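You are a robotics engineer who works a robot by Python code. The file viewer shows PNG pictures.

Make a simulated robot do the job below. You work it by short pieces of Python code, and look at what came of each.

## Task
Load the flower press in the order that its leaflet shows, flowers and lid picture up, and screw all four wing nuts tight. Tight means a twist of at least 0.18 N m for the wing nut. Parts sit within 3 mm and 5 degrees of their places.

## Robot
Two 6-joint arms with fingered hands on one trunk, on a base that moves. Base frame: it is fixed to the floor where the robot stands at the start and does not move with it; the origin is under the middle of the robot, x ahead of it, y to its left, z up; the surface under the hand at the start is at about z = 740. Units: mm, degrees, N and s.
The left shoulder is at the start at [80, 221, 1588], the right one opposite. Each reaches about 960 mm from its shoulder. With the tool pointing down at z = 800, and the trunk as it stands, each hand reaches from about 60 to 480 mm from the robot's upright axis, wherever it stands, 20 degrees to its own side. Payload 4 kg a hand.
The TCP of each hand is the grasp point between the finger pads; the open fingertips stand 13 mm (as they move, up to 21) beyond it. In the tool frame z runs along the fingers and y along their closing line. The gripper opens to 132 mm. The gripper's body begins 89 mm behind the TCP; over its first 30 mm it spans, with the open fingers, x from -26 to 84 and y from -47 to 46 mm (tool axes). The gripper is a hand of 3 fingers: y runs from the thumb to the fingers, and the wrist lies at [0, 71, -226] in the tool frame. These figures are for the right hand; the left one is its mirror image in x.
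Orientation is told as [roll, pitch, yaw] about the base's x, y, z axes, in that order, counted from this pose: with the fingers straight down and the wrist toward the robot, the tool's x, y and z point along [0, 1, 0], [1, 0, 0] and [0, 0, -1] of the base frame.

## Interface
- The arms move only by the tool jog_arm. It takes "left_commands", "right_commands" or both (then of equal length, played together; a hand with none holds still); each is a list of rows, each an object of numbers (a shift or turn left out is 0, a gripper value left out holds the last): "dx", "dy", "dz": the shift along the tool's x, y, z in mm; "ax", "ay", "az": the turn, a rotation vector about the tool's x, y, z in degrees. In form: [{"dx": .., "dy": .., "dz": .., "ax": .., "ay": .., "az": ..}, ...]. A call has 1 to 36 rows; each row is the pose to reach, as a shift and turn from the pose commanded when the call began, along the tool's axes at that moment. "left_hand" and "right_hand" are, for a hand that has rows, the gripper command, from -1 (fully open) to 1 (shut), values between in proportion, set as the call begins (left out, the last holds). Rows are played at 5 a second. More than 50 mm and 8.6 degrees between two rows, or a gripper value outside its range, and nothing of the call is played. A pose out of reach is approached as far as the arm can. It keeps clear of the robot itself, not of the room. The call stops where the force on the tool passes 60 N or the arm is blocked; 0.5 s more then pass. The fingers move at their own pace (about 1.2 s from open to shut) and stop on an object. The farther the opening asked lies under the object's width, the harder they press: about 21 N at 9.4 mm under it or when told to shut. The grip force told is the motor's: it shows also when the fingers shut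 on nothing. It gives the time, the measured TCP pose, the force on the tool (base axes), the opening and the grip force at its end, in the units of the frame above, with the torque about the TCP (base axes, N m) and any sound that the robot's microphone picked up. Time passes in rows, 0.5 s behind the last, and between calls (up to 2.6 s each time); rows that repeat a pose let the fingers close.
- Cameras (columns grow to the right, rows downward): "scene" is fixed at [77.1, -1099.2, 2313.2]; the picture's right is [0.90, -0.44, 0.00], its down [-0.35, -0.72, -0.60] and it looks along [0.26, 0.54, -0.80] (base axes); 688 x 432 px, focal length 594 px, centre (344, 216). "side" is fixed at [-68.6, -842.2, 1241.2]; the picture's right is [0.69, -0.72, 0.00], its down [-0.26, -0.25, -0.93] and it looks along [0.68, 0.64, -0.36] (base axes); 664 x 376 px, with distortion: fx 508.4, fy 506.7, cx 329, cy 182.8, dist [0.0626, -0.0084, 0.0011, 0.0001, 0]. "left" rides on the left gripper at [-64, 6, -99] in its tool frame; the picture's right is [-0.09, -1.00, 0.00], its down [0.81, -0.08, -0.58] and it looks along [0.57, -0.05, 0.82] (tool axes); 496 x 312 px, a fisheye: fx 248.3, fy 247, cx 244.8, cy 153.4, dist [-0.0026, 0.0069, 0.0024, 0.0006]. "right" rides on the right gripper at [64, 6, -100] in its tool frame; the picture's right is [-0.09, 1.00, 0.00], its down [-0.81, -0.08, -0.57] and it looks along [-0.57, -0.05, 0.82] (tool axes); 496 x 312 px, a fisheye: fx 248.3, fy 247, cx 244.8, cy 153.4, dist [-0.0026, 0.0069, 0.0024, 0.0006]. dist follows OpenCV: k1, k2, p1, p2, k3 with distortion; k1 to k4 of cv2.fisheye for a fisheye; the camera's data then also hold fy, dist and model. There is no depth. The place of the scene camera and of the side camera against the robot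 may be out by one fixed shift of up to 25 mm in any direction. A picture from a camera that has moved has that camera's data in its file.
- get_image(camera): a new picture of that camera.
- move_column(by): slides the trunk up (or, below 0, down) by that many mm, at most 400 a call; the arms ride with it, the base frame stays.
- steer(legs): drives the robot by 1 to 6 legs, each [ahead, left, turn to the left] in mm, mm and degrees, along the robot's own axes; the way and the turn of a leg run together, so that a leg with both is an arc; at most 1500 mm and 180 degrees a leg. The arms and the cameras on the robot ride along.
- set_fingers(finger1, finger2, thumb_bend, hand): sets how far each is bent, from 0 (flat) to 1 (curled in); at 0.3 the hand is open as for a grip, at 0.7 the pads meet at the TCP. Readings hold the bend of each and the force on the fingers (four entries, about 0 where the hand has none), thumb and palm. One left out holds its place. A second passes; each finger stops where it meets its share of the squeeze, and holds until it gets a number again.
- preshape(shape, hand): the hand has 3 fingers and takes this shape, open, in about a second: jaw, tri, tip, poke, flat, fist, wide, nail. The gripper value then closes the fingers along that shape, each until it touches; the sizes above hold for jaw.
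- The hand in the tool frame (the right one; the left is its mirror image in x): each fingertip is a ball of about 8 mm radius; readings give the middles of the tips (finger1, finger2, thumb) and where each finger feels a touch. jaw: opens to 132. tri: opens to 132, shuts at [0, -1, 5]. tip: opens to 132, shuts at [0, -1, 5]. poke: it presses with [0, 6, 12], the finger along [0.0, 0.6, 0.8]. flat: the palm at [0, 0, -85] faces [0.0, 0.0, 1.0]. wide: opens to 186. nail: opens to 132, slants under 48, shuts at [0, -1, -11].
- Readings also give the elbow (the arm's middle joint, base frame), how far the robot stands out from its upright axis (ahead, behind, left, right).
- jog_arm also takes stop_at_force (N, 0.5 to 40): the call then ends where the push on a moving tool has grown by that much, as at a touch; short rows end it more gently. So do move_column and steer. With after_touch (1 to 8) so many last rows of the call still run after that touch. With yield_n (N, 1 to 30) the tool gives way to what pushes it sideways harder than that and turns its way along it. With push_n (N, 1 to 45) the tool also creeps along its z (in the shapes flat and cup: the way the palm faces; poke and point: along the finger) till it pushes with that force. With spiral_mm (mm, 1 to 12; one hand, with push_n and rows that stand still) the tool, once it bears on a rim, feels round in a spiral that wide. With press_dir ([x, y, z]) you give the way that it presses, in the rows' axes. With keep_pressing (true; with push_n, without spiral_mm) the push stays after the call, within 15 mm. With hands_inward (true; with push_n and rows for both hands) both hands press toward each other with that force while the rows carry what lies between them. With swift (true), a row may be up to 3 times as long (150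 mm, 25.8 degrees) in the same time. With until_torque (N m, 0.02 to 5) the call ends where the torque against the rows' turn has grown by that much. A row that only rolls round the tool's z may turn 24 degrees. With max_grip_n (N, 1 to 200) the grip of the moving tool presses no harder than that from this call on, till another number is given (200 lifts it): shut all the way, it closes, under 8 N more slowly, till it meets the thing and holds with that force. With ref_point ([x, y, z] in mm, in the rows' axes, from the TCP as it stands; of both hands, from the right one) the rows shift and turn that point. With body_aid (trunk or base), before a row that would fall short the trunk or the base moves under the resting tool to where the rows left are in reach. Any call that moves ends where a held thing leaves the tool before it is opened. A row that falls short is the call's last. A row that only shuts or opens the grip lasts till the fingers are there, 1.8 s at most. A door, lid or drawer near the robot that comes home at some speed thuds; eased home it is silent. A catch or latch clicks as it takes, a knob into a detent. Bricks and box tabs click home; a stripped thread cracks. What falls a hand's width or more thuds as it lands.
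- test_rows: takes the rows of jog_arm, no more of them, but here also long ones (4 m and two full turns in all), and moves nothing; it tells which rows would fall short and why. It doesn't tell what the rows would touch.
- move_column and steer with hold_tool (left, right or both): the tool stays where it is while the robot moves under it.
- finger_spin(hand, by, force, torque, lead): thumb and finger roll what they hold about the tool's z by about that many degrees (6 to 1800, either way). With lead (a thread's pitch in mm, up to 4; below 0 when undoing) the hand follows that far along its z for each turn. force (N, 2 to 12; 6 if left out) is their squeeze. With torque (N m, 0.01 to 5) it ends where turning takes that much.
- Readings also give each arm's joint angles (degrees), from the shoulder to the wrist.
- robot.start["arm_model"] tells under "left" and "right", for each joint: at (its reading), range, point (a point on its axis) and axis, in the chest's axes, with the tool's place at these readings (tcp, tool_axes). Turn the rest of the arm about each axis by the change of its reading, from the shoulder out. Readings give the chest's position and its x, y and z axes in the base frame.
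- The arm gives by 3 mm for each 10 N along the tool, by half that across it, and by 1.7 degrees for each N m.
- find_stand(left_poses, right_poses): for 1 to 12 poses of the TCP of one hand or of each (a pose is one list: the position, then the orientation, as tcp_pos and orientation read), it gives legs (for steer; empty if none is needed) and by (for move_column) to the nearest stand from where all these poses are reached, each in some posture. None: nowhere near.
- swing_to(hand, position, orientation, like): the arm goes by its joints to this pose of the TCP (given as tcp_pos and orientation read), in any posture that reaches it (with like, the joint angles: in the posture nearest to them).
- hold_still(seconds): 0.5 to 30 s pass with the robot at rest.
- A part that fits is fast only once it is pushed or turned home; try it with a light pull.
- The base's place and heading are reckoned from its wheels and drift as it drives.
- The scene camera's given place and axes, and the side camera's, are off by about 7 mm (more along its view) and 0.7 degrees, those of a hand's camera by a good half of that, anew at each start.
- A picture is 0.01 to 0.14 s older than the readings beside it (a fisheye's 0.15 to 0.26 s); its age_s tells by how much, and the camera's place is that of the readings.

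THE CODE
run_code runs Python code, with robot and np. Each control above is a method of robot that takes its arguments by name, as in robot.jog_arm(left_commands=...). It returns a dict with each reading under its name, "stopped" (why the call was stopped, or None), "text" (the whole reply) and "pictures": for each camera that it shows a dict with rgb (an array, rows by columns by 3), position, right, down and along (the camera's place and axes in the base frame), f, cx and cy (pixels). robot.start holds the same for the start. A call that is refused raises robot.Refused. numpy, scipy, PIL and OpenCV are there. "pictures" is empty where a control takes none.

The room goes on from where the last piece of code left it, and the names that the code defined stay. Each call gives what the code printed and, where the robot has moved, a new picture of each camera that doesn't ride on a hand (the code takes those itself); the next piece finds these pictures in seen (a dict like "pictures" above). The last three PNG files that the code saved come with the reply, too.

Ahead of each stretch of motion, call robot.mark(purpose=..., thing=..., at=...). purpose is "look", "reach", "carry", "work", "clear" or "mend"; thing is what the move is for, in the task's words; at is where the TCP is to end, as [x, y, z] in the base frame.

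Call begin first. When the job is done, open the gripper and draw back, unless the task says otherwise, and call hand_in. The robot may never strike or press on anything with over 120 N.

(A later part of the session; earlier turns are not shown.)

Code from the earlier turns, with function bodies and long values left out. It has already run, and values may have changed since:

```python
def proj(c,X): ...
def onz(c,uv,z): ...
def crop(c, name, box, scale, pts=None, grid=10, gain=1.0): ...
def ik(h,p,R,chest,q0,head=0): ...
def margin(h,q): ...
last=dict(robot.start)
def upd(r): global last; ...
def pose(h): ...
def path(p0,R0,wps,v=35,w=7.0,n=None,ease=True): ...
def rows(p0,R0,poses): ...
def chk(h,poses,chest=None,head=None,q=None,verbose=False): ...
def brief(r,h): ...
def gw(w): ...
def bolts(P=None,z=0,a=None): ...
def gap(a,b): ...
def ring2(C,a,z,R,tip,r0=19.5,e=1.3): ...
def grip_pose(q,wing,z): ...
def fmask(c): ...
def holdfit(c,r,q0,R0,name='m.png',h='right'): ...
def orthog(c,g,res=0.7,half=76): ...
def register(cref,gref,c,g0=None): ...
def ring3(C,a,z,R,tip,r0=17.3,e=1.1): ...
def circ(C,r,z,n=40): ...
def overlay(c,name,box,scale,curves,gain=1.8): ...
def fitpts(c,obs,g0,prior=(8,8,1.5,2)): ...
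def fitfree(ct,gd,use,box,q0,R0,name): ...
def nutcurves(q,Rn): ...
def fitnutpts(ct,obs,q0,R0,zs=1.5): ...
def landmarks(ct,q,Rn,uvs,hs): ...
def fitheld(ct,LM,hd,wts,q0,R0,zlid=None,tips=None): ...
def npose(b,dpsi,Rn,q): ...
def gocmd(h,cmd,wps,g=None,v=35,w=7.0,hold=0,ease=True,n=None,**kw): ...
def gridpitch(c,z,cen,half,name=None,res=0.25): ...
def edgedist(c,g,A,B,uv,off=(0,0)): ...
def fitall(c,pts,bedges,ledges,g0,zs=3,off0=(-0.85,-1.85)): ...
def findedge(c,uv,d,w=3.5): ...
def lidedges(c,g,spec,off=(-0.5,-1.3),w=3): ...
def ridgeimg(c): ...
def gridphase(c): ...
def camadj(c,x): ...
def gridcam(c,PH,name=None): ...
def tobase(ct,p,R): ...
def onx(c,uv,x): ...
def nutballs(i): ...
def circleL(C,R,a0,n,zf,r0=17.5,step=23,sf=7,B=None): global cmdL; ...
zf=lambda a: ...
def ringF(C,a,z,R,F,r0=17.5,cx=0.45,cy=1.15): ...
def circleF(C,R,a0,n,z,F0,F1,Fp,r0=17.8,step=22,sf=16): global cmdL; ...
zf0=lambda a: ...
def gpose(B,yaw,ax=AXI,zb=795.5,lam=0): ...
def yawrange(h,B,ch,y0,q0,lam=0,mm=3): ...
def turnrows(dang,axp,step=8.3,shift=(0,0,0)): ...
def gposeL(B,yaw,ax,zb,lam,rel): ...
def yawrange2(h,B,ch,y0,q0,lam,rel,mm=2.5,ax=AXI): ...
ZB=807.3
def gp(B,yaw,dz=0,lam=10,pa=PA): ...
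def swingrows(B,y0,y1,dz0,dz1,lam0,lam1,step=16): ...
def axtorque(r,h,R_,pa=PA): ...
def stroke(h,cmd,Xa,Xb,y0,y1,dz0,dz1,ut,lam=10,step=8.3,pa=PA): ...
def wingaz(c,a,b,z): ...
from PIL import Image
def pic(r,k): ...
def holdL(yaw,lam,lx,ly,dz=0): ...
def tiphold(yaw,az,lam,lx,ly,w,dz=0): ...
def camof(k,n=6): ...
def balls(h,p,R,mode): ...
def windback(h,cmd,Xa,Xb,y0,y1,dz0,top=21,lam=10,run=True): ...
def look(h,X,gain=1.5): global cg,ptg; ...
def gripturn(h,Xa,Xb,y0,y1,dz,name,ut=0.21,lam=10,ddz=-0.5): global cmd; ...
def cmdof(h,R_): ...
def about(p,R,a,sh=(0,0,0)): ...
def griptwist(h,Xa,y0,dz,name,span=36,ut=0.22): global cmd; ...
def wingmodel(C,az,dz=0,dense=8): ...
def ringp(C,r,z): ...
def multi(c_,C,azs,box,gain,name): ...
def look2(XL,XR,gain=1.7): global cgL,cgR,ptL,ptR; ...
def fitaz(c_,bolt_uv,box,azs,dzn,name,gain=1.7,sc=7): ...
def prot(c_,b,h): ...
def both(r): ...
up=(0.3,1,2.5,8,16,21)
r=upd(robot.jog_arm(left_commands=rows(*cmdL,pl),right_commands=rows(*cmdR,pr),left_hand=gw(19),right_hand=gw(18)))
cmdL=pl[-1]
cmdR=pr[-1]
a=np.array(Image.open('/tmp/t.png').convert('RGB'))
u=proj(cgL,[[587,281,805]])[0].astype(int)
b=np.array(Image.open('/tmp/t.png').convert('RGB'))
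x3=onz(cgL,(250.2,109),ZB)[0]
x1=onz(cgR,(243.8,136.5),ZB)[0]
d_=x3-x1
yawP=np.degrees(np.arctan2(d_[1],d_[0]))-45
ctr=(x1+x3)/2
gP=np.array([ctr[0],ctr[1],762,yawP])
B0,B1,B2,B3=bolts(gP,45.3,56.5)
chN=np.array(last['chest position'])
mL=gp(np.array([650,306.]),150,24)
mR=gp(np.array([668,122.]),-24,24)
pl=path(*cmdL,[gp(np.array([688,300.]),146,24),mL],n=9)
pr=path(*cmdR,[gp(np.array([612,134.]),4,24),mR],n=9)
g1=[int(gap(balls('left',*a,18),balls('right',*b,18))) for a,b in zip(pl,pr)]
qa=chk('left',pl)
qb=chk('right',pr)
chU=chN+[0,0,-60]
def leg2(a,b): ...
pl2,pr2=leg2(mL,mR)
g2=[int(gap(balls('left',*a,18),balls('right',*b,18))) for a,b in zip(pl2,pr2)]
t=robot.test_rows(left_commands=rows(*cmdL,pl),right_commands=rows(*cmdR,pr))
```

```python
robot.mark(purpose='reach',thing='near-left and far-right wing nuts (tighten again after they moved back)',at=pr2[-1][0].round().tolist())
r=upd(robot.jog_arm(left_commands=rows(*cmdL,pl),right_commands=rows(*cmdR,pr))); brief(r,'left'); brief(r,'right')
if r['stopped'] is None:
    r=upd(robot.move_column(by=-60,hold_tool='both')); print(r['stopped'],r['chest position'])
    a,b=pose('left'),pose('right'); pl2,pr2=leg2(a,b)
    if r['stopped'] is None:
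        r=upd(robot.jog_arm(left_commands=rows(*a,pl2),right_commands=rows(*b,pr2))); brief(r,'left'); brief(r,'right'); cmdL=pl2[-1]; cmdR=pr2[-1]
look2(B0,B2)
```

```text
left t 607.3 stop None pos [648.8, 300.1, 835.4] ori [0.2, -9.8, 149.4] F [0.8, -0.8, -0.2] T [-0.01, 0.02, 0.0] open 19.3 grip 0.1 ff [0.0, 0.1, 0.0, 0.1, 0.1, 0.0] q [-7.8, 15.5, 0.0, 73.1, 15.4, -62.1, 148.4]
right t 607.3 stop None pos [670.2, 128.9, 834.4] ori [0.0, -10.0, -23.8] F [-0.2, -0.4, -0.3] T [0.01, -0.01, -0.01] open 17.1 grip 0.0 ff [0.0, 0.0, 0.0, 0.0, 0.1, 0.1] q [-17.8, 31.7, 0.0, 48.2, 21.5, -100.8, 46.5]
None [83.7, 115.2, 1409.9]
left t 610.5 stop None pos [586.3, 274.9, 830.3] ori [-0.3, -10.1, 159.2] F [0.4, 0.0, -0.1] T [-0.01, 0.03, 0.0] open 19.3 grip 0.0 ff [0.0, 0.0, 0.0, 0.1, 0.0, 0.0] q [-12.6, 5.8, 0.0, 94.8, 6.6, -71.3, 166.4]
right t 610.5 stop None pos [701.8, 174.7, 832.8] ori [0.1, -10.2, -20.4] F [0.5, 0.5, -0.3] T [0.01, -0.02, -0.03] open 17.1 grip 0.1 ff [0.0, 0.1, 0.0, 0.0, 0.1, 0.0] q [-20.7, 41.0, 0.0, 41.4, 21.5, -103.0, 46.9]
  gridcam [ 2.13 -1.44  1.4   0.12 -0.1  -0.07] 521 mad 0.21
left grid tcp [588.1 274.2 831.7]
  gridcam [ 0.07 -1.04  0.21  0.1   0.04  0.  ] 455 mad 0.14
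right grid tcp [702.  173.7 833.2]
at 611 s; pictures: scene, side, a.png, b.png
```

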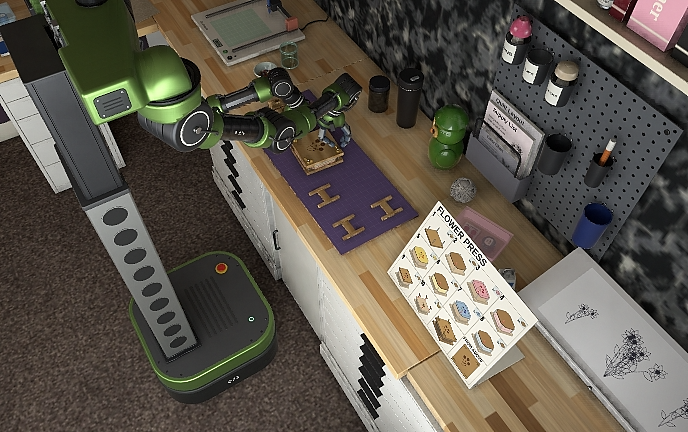

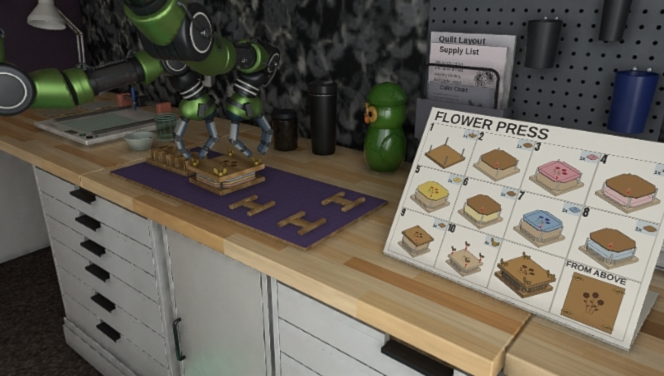

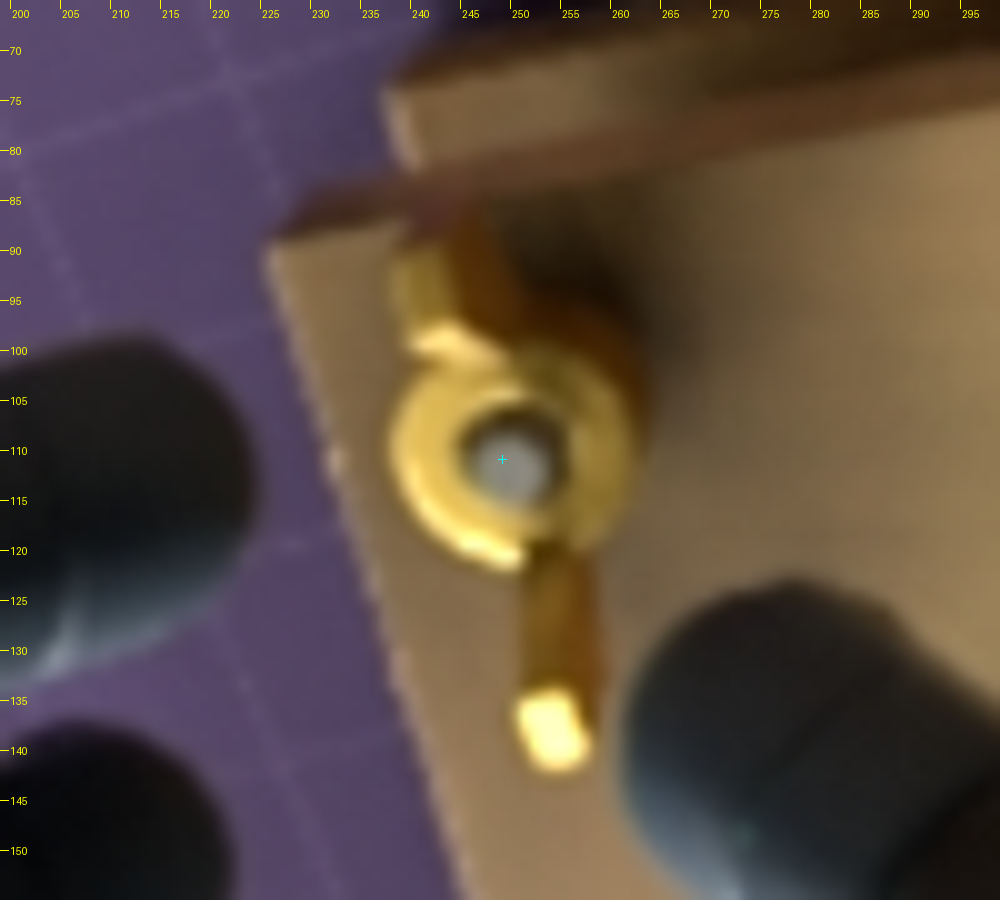

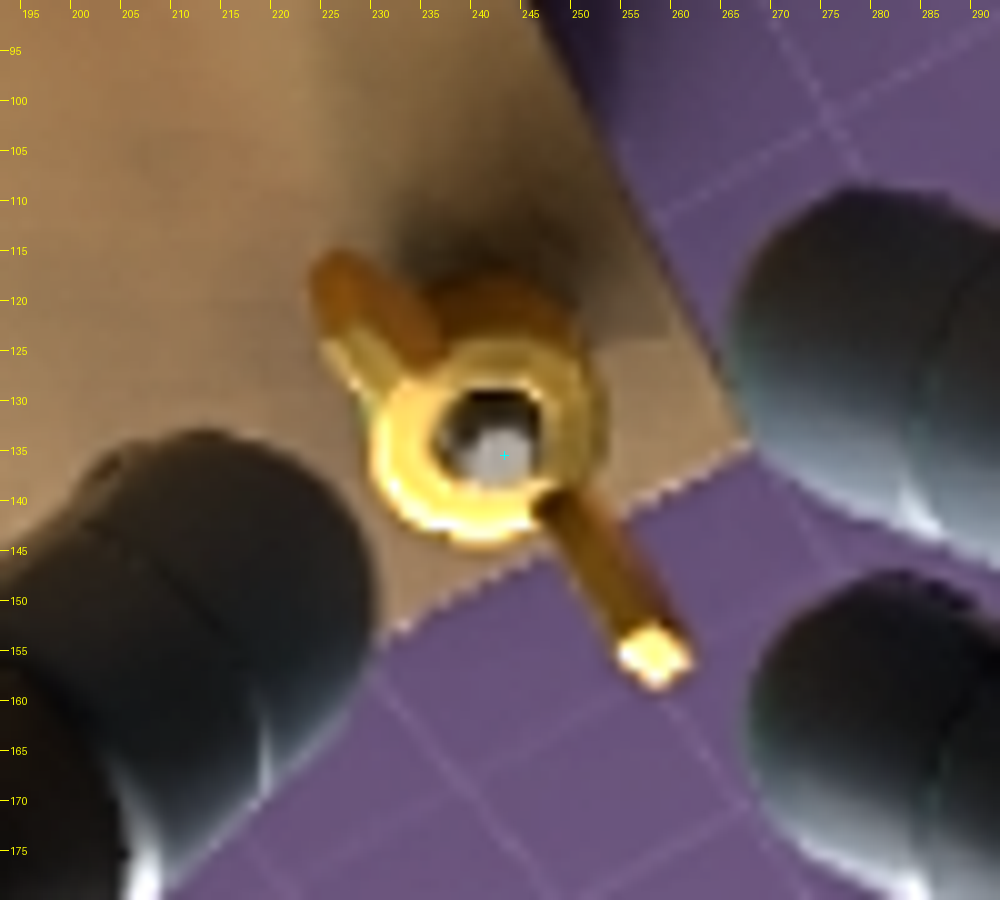

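```python
x0=onz(cgL,(249.9,111.9),ZB)[0]; x2=onz(cgR,(243,135.8),ZB)[0]
az0=wingaz(cgL,(241.3,94),(254.2,138),811.5); az2=wingaz(cgR,(229,125.3),(258.3,155.5),812.5); print(x0.round(1),x2.round(1),az0,az2,(cmdL[0]-ptL).round(1),(cmdR[0]-ptR).round(1))
chN=np.array(last['chest position'])
for d in(-15,-25):
    chk('right',[gp(x2,y,2.6) for y in(-20,-10,0,10,20,25)],chN+[0,0,d]); print([round(ik('right',*gp(x2,y,2.6),chN+[0,0,d],last['right_joint angles'],4.6)[0][3]) for y in(-20,0,10,20)])
    chk('left',[gp(x0,y,2) for y in(159,162,150,140)],chN+[0,0,d])
print([[int(gap(balls('left',*gp(x0,yl,2),5),balls('right',*gp(x2,yr,2),5))) for yr in(-20,0,10,20)] for yl in(162,150)])
for nm,c_ in(('L',cgL),('R',cgR)): print(nm,proj(c_,[x1,x3]).round(0).tolist())
```

```text
[588.6 280.2 807.3] [700.8 167.7 807.3] (90.4, 28.1) (101.8, 28.3) [-1.1  2.3  0.2] [ 0.3 -0.1 -0.4]
right 6 rows; margin 7.5 err 0.0 max step 9.6 end [ -23.   45.   32.    1. -108.    3.]
[36, 33, 32, 32]
left 4 rows; margin 2.7 err 0.0 max step 13.2 end [-11.   6.  93.  17. -75. 145.]
right 6 rows; margin 4.6 err 0.0 max step 9.9 end [ -23.   44.   36.    1. -110.    3.]
[39, 37, 36, 36]
left 4 rows; margin 2.6 err 0.0 max step 13.0 end [-11.   7.  95.  17. -76. 146.]
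[[12, 17, 9, 1], [11, 15, 11, 2]]
L [[283.0, 235.0], [436.0, 87.0]]
R [[107.0, 206.0], [139.0, -38.0]]
at 611 s; pictures: none, as the robot has not moved
```

```python
XL=x0+np.array([-1.0,2.0,0]); XR=x2+np.array([0.3,0,0]); yL=161; yR=2; dzL=2.2; dzR=2.8
pl=path(*cmdL,[gp(XL,yL,18.5),gp(XL,yL,dzL)],n=8); pr=path(*cmdR,[gp(XR,yR,19.5),gp(XR,yR,dzR)],n=8)
t=robot.test_rows(left_commands=rows(*cmdL,pl),right_commands=rows(*cmdR,pr)); print(t['text'][:60]); chk('right',pr)
if t['text'].startswith('every row'):
    robot.mark(purpose='reach',thing='near-left and far-right wing nuts (tighten again after they moved back)',at=pr[-1][0].round().tolist())
    r=upd(robot.jog_arm(left_commands=rows(*cmdL,pl),right_commands=rows(*cmdR,pr),stop_at_force=6)); brief(r,'left'); brief(r,'right'); cmdL=pl[-1]; cmdR=pr[-1]
    look2(x0,x2); c0a,c2a=cgL,cgR
    if r['stopped'] is None:
        r=upd(robot.jog_arm(left_commands=[{}]*3,right_commands=[{}]*3,left_hand=gw(1),right_hand=gw(1))); both(r); look2(x0,x2,1.9); c0b,c2b=cgL,cgR
def strip(cs_,X_,name,gain=1.9,sc=7):
    u=proj(cs_[0],[X_])[0].astype(int); T=[]
    for c_ in cs_:
        crop(c_,'/tmp/_t.png',(u[0]-30,u[1]-36,u[0]+32,u[1]+40),sc,gain=gain,grid=5); T.append(np.array(Image.open('/tmp/_t.png').convert('RGB')))
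    return np.hstack(T)
Image.fromarray(strip([c0a,c0b],x0,'',sc=9)).save('/tmp/a.png'); Image.fromarray(strip([c2a,c2b],x2,'',1.6,9)).save('/tmp/b.png')
```

```text
every row is in reach
left fingertips at the last pose, as n
right 8 rows; margin 9.5 err 0.0 max step 5.4 end [ -22.   48.   24.   12. -100.   23.]
left t 613.2 stop None pos [586.6, 274.2, 813.4] ori [-0.2, -10.1, 161.2] F [0.6, 0.8, 2.3] T [-0.01, -0.06, -0.03] open 19.3 grip 0.0 ff [0.0, 0.0, 0.0, 0.1, 2.9, 0.0] q [-12.7, 5.7, 0.0, 92.3, 5.6, -68.4, 168.4]
right t 613.2 stop None pos [698.7, 174.3, 814.2] ori [0.1, -10.2, 1.9] F [-0.5, -0.5, 1.6] T [-0.05, 0.01, 0.0] open 17.2 grip 0.0 ff [0.0, 0.1, 0.0, 0.0, 1.2, 0.0] q [-21.7, 44.6, 0.0, 31.6, 12.2, -103.2, 24.6]
  gridcam [ 1.3  -0.91  0.19  0.17  0.04 -0.07] 519 mad 0.21
left grid tcp [587.8 273.8 813.7]
  gridcam [ 0.38 -1.16 -0.24  0.11 -0.02 -0.09] 567 mad 0.2
right grid tcp [699.  173.4 813.9]
left t 615.5 stop None pos [586.8, 273.8, 813.0] ori [-0.1, -10.1, 161.3] F [2.1, -1.6, 1.4] T [0.02, -0.04, 0.03] open 6.0 grip 13.5 ff [6.1, 0.8, 0.1, 0.0, 8.9, 0.0] q [-12.8, 5.7, 0.0, 92.1, 5.6, -68.4, 168.5]
   axis 0.044 [[-12.5, 8.3, 5.1], [12.2, 0.4, 1.5], [-0.1, -12.9, 2.6]] [[-12.1, 3.1, 6.3], [9.2, -4.9, 0.9], [0.8, -8.9, 5.5]]
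right t 615.5 stop None pos [699.0, 175.9, 814.8] ori [0.1, -10.0, 1.9] F [-2.5, 2.5, 2.8] T [-0.02, 0.15, -0.06] open 1.9 grip 21.1 ff [6.6, 11.5, 0.0, 0.0, 22.8, 0.0] q [-21.7, 44.8, 0.0, 31.3, 12.4, -103.4, 24.6]
   axis -0.048 [[12.6, 4.9, 4.2], [-12.1, 9.2, 5.0], [-0.7, -5.7, 1.9]] [[8.9, -0.2, 3.2], [-13.2, 5.5, 8.1], [-4.3, -6.2, 10.8]]
[]
  gridcam [ 1.24 -1.09  0.28  0.24  0.02 -0.1 ] 501 mad 0.21
left grid tcp [587.9 273.4 813.4]
  gridcam [-0.17 -0.7   0.53  0.1  -0.03 -0.1 ] 516 mad 0.19
right grid tcp [698.7 174.4 814.8]
at 615 s; pictures: scene, side, a.png, _t.png, b.png
```

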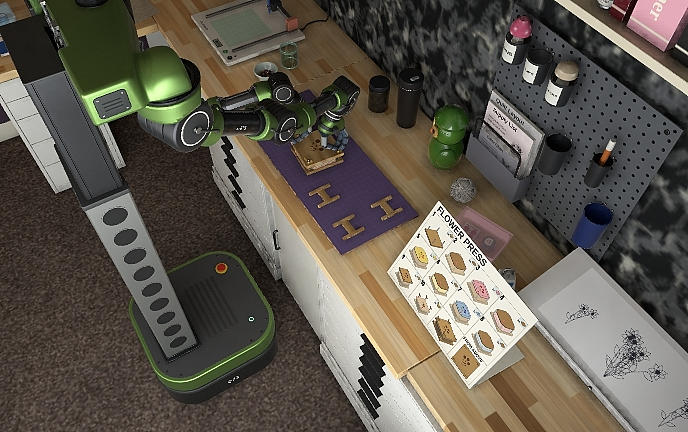

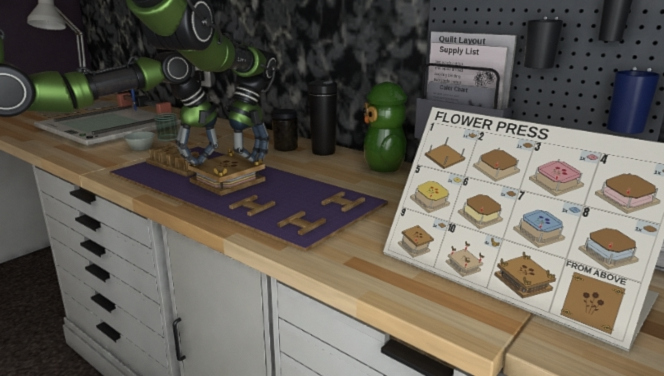

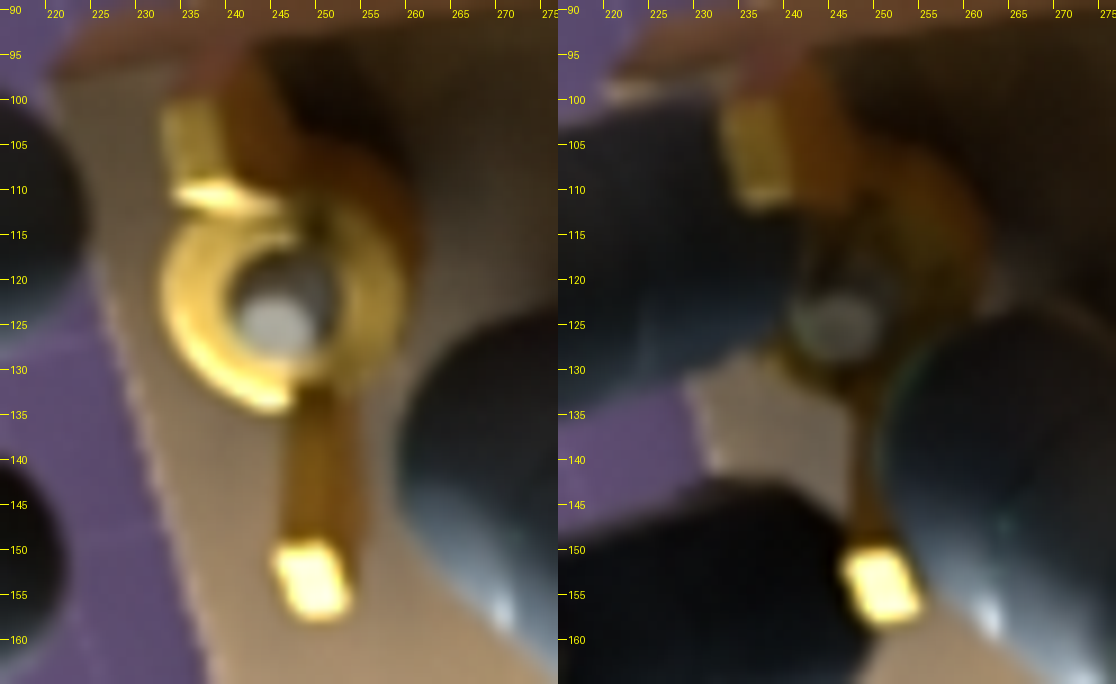

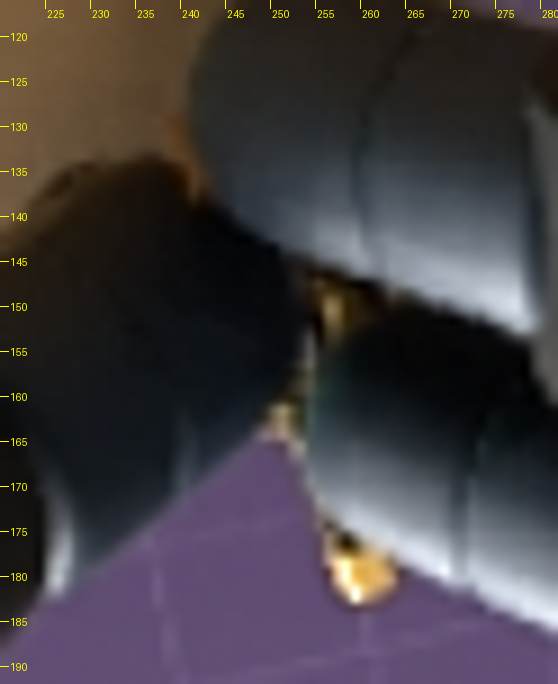

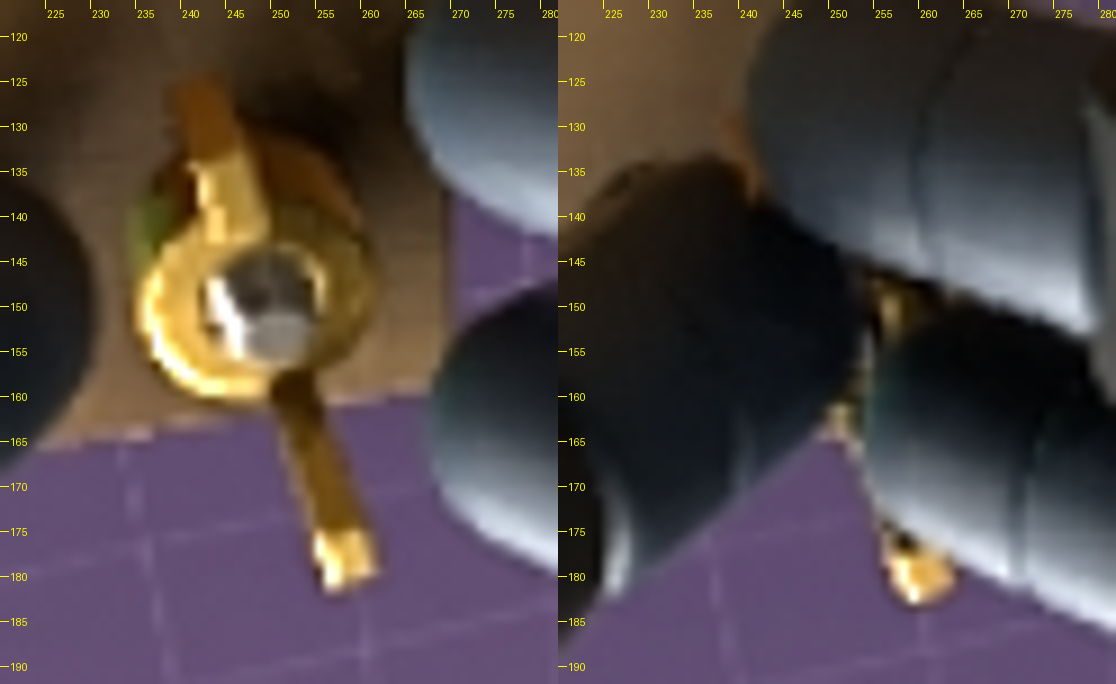

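```python
A=(2,5,8,11,14,17,20,22)
pr=[about(*cmdR,a) for a in A]
t=robot.test_rows(right_commands=rows(*cmdR,pr)); print(t['text'][:100])
if t['text'].startswith('every row'):
    robot.mark(purpose='work',thing='far-right wing nut (check that it holds)',at=cmdR[0].round().tolist())
    r=upd(robot.jog_arm(right_commands=rows(*cmdR,pr),until_torque=0.2)); cmdR=pr[-1] if r['stopped'] is None else pose('right')
    both(r); look2(x0,x2,1.9); c0c,c2c=cgL,cgR
    Image.fromarray(strip([c0b,c0c],x0,'',sc=9)).save('/tmp/a.png'); Image.fromarray(strip([c2b,c2c],x2,'',1.6,9)).save('/tmp/b.png')
```

```text
every row is in reach
right fingertips at the last pose, as now bent (base frame): [[698.0, 186.0, 8
left t 617.0 stop stopped in row 5 (right hand): the torque grew by the amount asked; the commanded pose is now the measured one pos [587.5, 274.6, 811.9] ori [-0.2, -10.3, 161.4] F [1.3, -0.1, 0.4] T [0.06, 0.0, 0.13] open 6.1 grip 20.8 ff [12.4, 4.5, 0.0, 0.0, 16.2, 0.0] q [-12.9, 5.8, 0.0, 92.0, 5.4, -68.5, 168.7]
   axis 0.138 [[-12.5, 8.3, 5.1], [12.5, -0.5, 1.7], [0.1, -12.2, 1.8]] [[-11.6, 4.2, 6.3], [8.9, -5.1, 0.8], [1.3, -7.2, 3.7]]
right t 617.0 stop stopped in row 5 (right hand): the torque grew by the amount asked; the commanded pose is now the measured one pos [698.1, 175.1, 814.8] ori [0.0, -9.6, 9.6] F [-0.7, 0.4, 1.5] T [-0.03, 0.06, -0.02] open 2.5 grip 20.8 ff [6.2, 12.7, 0.0, 0.0, 17.8, 0.0] q [-22.1, 45.8, 0.0, 29.5, 8.9, -104.1, 17.5]
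   axis -0.017 [[12.5, 5.8, 4.3], [-12.1, 9.2, 5.0], [0.5, -6.8, 2.1]] [[8.9, 0.6, 3.8], [-9.9, 6.5, 11.9], [-5.4, -5.7, 12.1]]
[]
  gridcam [ 0.51 -2.33  1.3   0.14 -0.07 -0.13] 491 mad 0.2
left grid tcp [588.1 273.1 813.2]
  gridcam [-1.49 -0.02 -0.4   0.07 -0.19  0.94] 573 mad 0.16
right grid tcp [698.  175.2 814.9]
at 617 s; pictures: scene, side, a.png, _t.png, b.png
```

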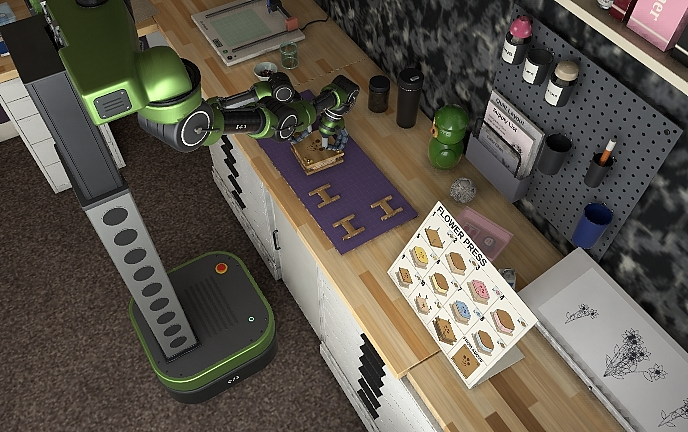

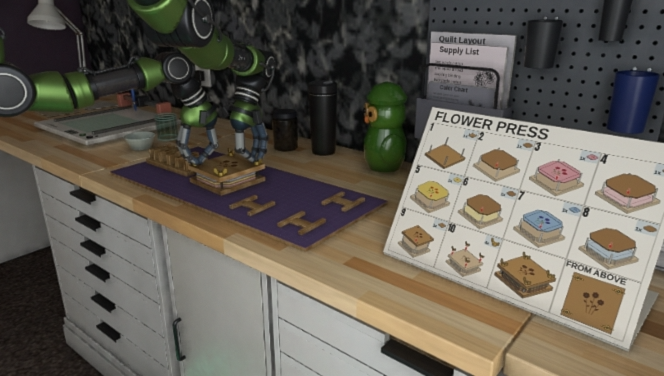

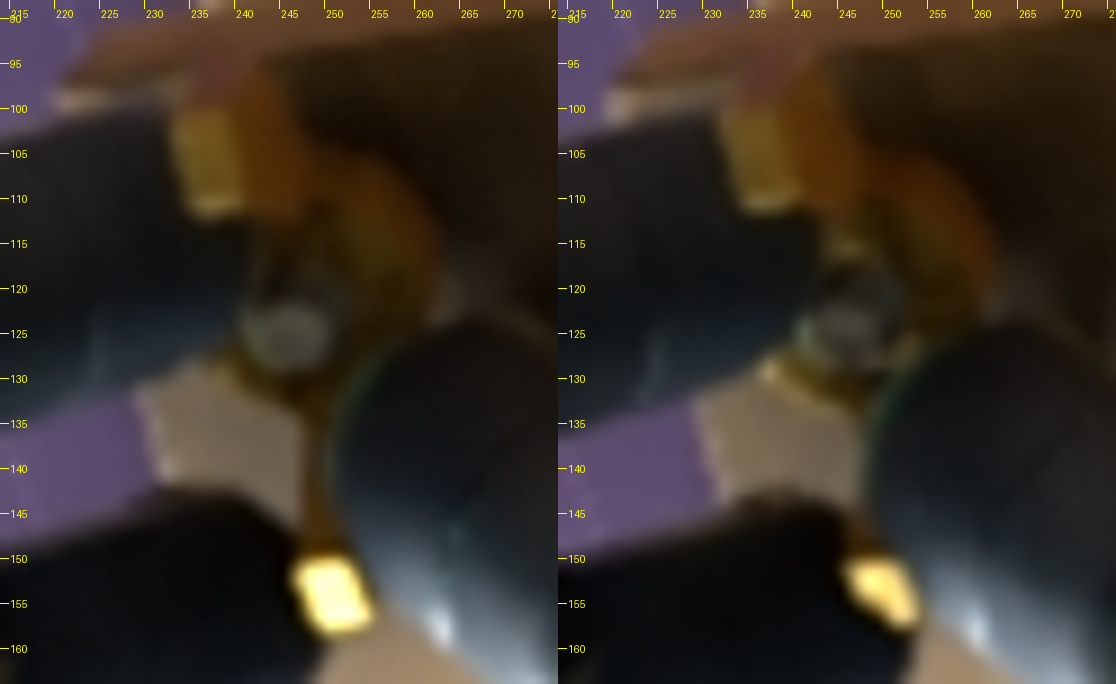

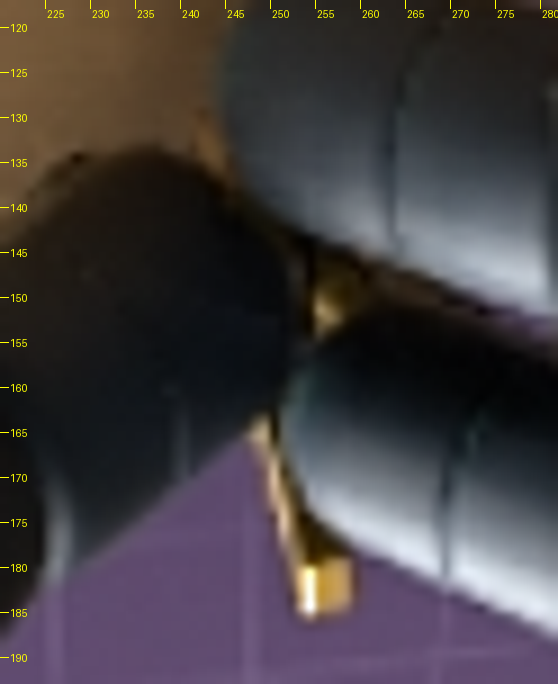

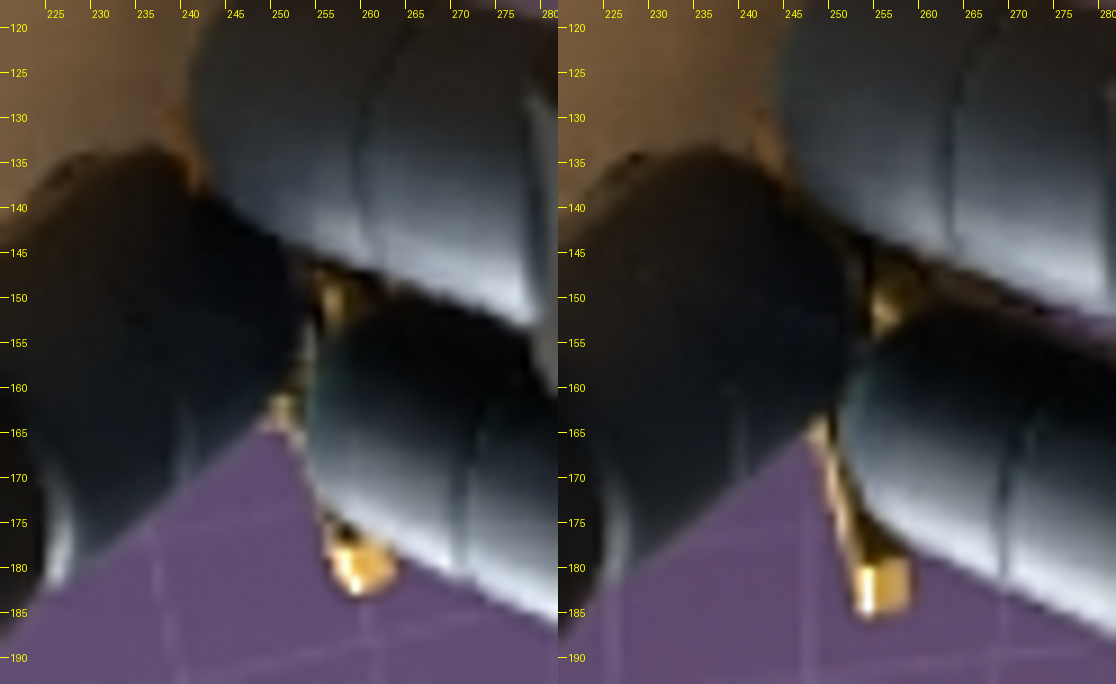

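```python
A=(2,5,8,10,11,11)
pr=[about(*cmdR,a) for a in A]
r=upd(robot.jog_arm(right_commands=rows(*cmdR,pr))); cmdR=pr[-1]
both(r); look2(x0,x2,1.9); c0d,c2d=cgL,cgR
Image.fromarray(strip([c0c,c0d],x0,'',sc=9)).save('/tmp/a.png'); Image.fromarray(strip([c2c,c2d],x2,'',1.6,9)).save('/tmp/b.png')
```

```text
left t 618.5 stop None pos [587.7, 274.4, 812.0] ori [-0.2, -10.2, 161.4] F [1.6, -0.7, -0.1] T [0.03, 0.02, 0.07] open 6.1 grip 21.0 ff [12.1, 4.8, 0.0, 0.0, 16.8, 0.0] q [-12.9, 5.8, 0.0, 92.0, 5.4, -68.4, 168.7]
   axis 0.08 [[-12.5, 8.3, 5.1], [12.5, -0.5, 1.7], [0.1, -12.2, 1.8]] [[-12.8, 3.9, 5.9], [8.7, -4.3, 0.9], [1.2, -6.9, 3.3]]
right t 618.5 stop None pos [698.0, 175.1, 815.3] ori [-0.1, -9.6, 20.1] F [-2.4, 3.0, 1.2] T [-0.06, 0.03, -0.15] open 2.5 grip 21.0 ff [9.1, 12.8, 0.0, 0.0, 18.4, 0.0] q [-22.7, 46.2, 0.0, 28.7, 3.8, -105.0, 7.5]
   axis -0.146 [[11.7, 7.1, 4.8], [-12.2, 7.4, 5.2], [0.5, -6.8, 2.1]] [[7.3, 3.8, 4.1], [-10.4, 6.0, 13.0], [-4.6, -7.5, 12.0]]
[]
  gridcam [ 0.7  -2.38  1.25  0.17  0.04 -0.09] 493 mad 0.2
left grid tcp [588.4 272.9 813.3]
  gridcam [-0.44  0.41 -0.02  0.11 -0.01 -0.29] 651 mad 0.14
right grid tcp [697.1 175.5 815. ]
at 618 s; pictures: scene, side, a.png, _t.png, b.png
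```

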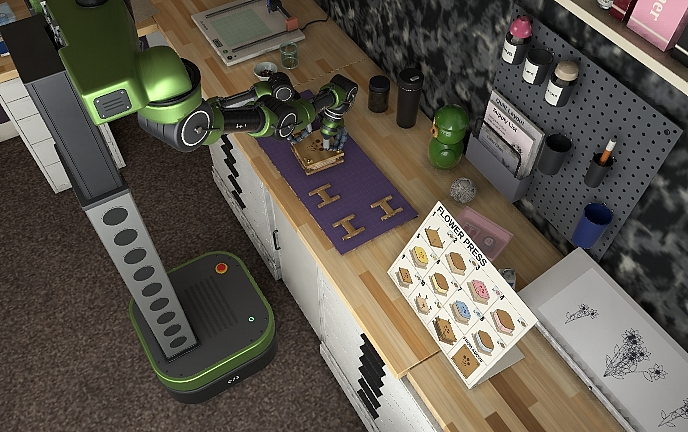

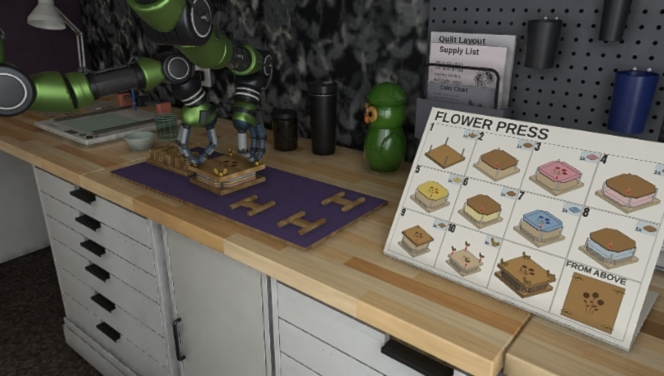

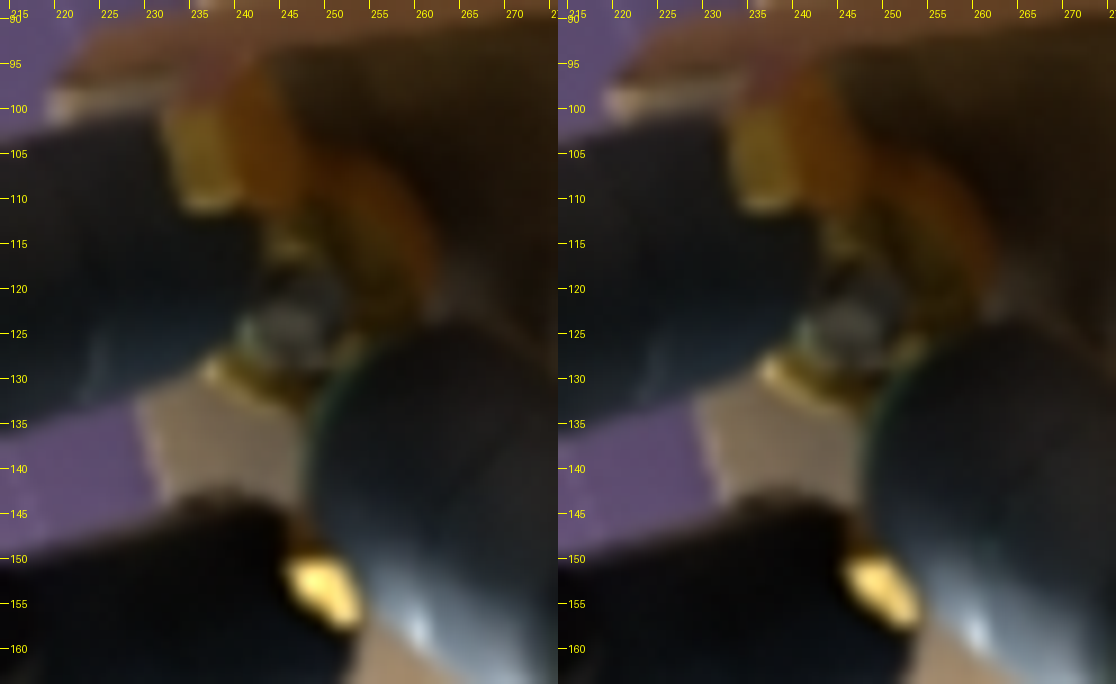

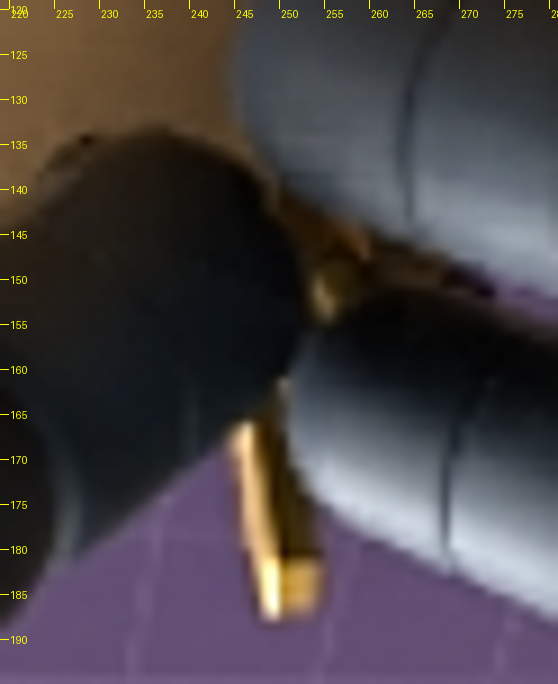

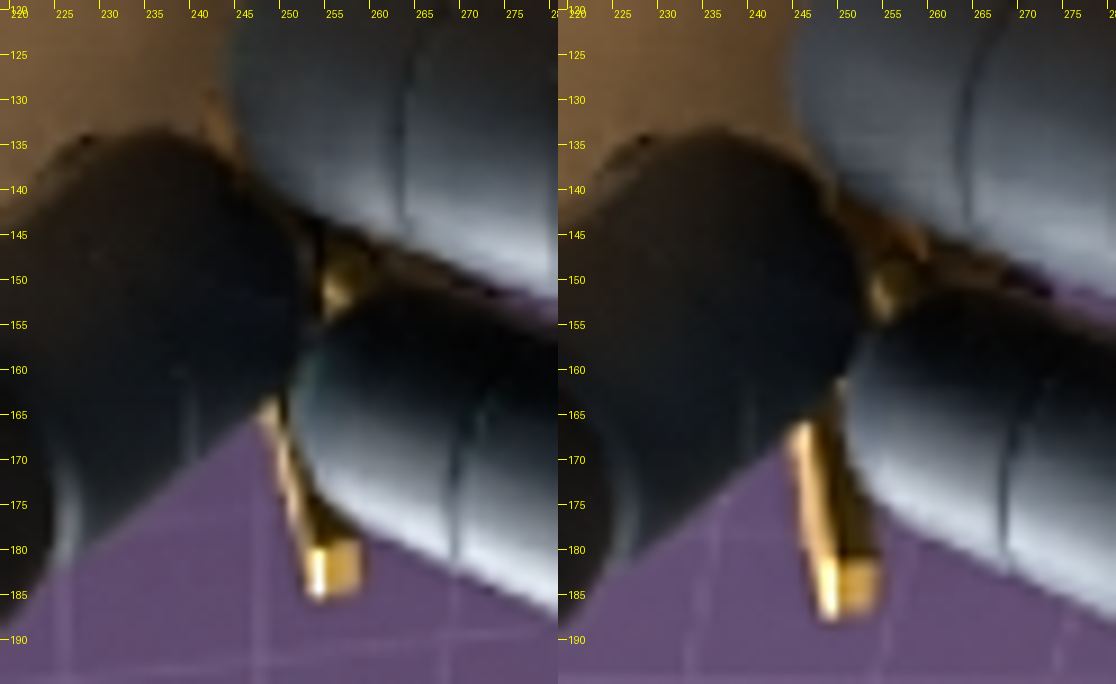

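```python
A=(2,4.5,6.5,7,7)
pr=[about(*cmdR,a) for a in A]
t=robot.test_rows(right_commands=rows(*cmdR,pr)); print(t['text'][:100])
if t['text'].startswith('every row'):
    r=upd(robot.jog_arm(right_commands=rows(*cmdR,pr))); cmdR=pr[-1]
    both(r); look2(x0,x2,1.9); c0e,c2e=cgL,cgR
    Image.fromarray(strip([c2d,c2e],x2,'',1.6,9)).save('/tmp/b.png')
```

```text
every row is in reach
right fingertips at the last pose, as now bent (base frame): [[698.0, 188.0, 8
left t 619.5 stop None pos [587.9, 274.3, 812.0] ori [-0.2, -10.2, 161.4] F [2.1, -1.5, 0.5] T [0.03, -0.01, 0.12] open 6.1 grip 20.5 ff [11.4, 4.8, 0.0, 0.1, 17.9, 0.1] q [-12.9, 5.9, 0.0, 92.0, 5.4, -68.4, 168.7]
   axis 0.134 [[-12.5, 8.3, 5.1], [12.5, -0.5, 1.7], [0.1, -12.2, 1.8]] [[-13.0, 2.3, 5.6], [9.3, -5.4, 2.0], [1.6, -6.9, 4.2]]
right t 619.5 stop None pos [696.5, 176.7, 815.4] ori [-0.3, -9.7, 27.3] F [-4.3, 3.4, 0.7] T [-0.04, 0.06, -0.07] open 2.3 grip 21.4 ff [10.0, 12.2, 0.0, 0.0, 14.7, 0.0] q [-23.2, 45.7, 0.0, 29.6, 0.2, -105.5, 0.9]
   axis -0.061 [[11.8, 3.7, 3.4], [-10.9, 7.9, 4.2], [0.1, -5.6, 3.1]] [[6.3, 1.9, 3.2], [-11.6, 6.0, 13.0], [-4.7, -6.2, 12.4]]
[]
  gridcam [ 0.72 -2.3   1.2   0.16  0.02 -0.1 ] 504 mad 0.19
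left grid tcp [588.7 272.9 813.3]
  gridcam [ 0.34 -0.66  0.22  0.21  0.13 -0.78] 659 mad 0.16
right grid tcp [696.4 175.6 815. ]
at 620 s; pictures: scene, side, a.png, _t.png, b.png
```

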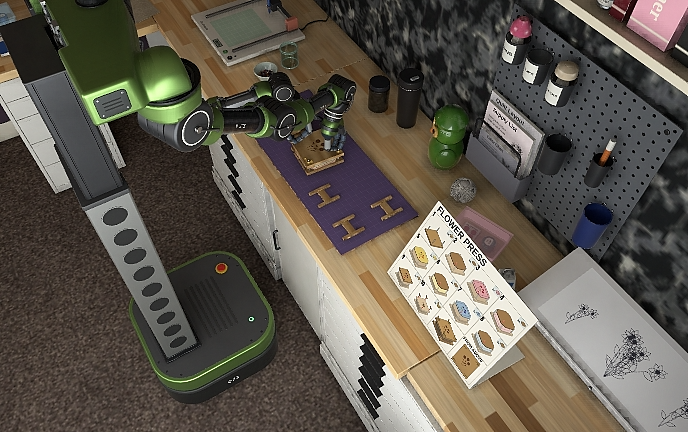

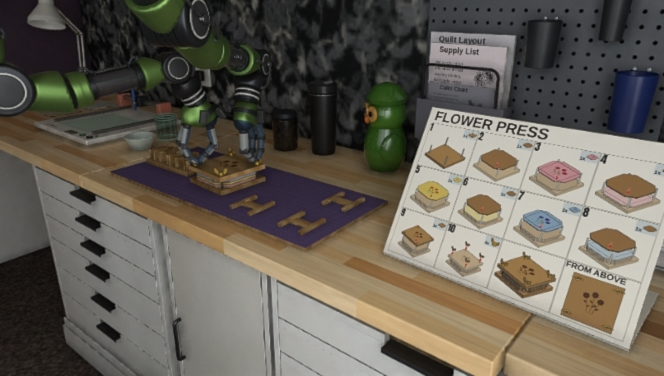

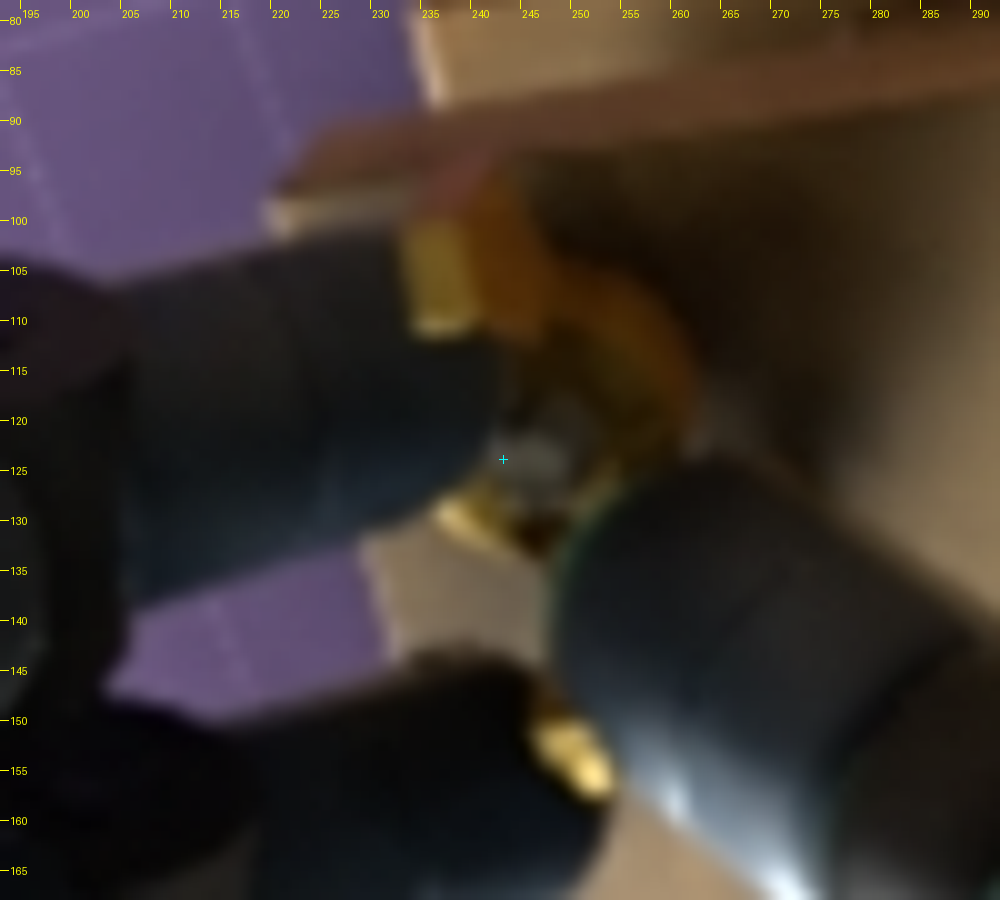

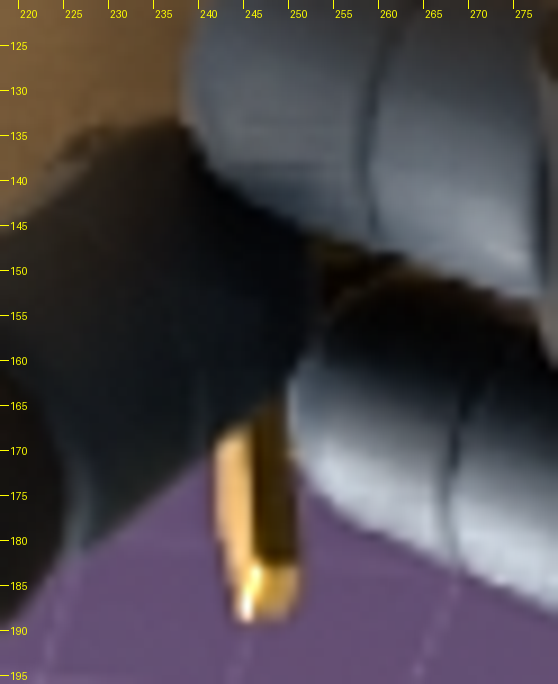

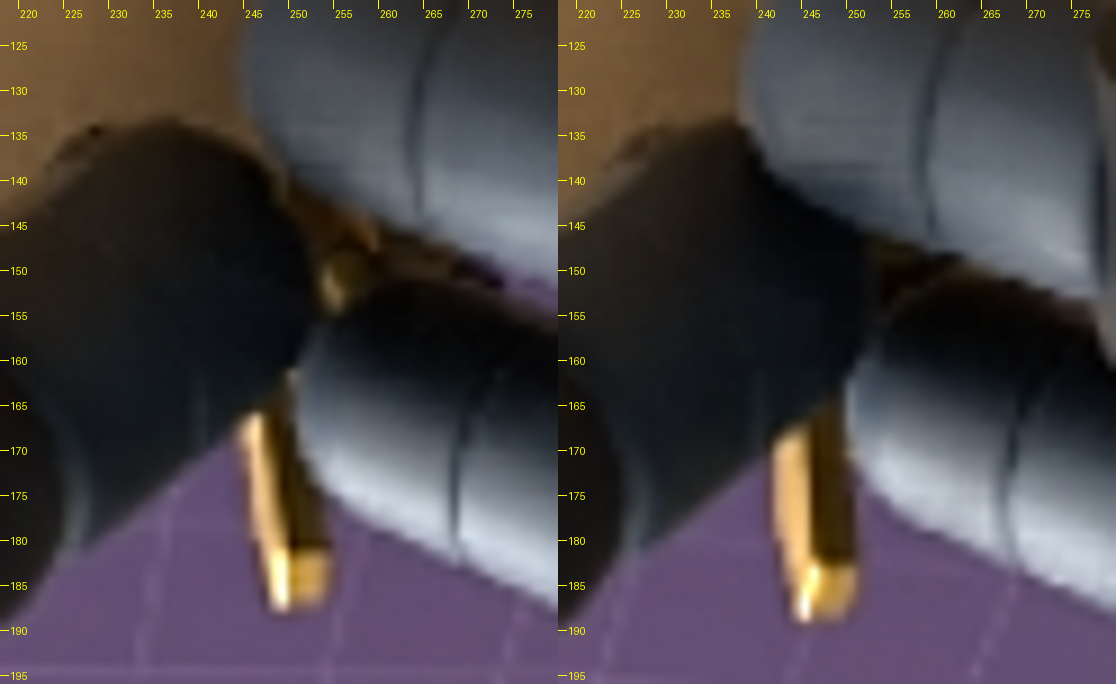

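```python
def others(name='/tmp/t.png'):
    T=[]
    for c_,X_ in((cgL,x3),(cgL,x1),(cgR,x1)):
        u=proj(c_,[X_])[0].astype(int); print(u); crop(c_,'/tmp/_t.png',(u[0]-36,u[1]-36,u[0]+36,u[1]+36),7,gain=1.5,grid=5); T.append(np.array(Image.open('/tmp/_t.png').convert('RGB')))
    Image.fromarray(np.hstack(T)).save(name); import os; os.remove('/tmp/_t.png')
others(); cL_pre,cR_pre=cgL,cgR
```

```text
[451 104]
[275 252]
[ 46 109]
at 620 s; pictures: t.png
```

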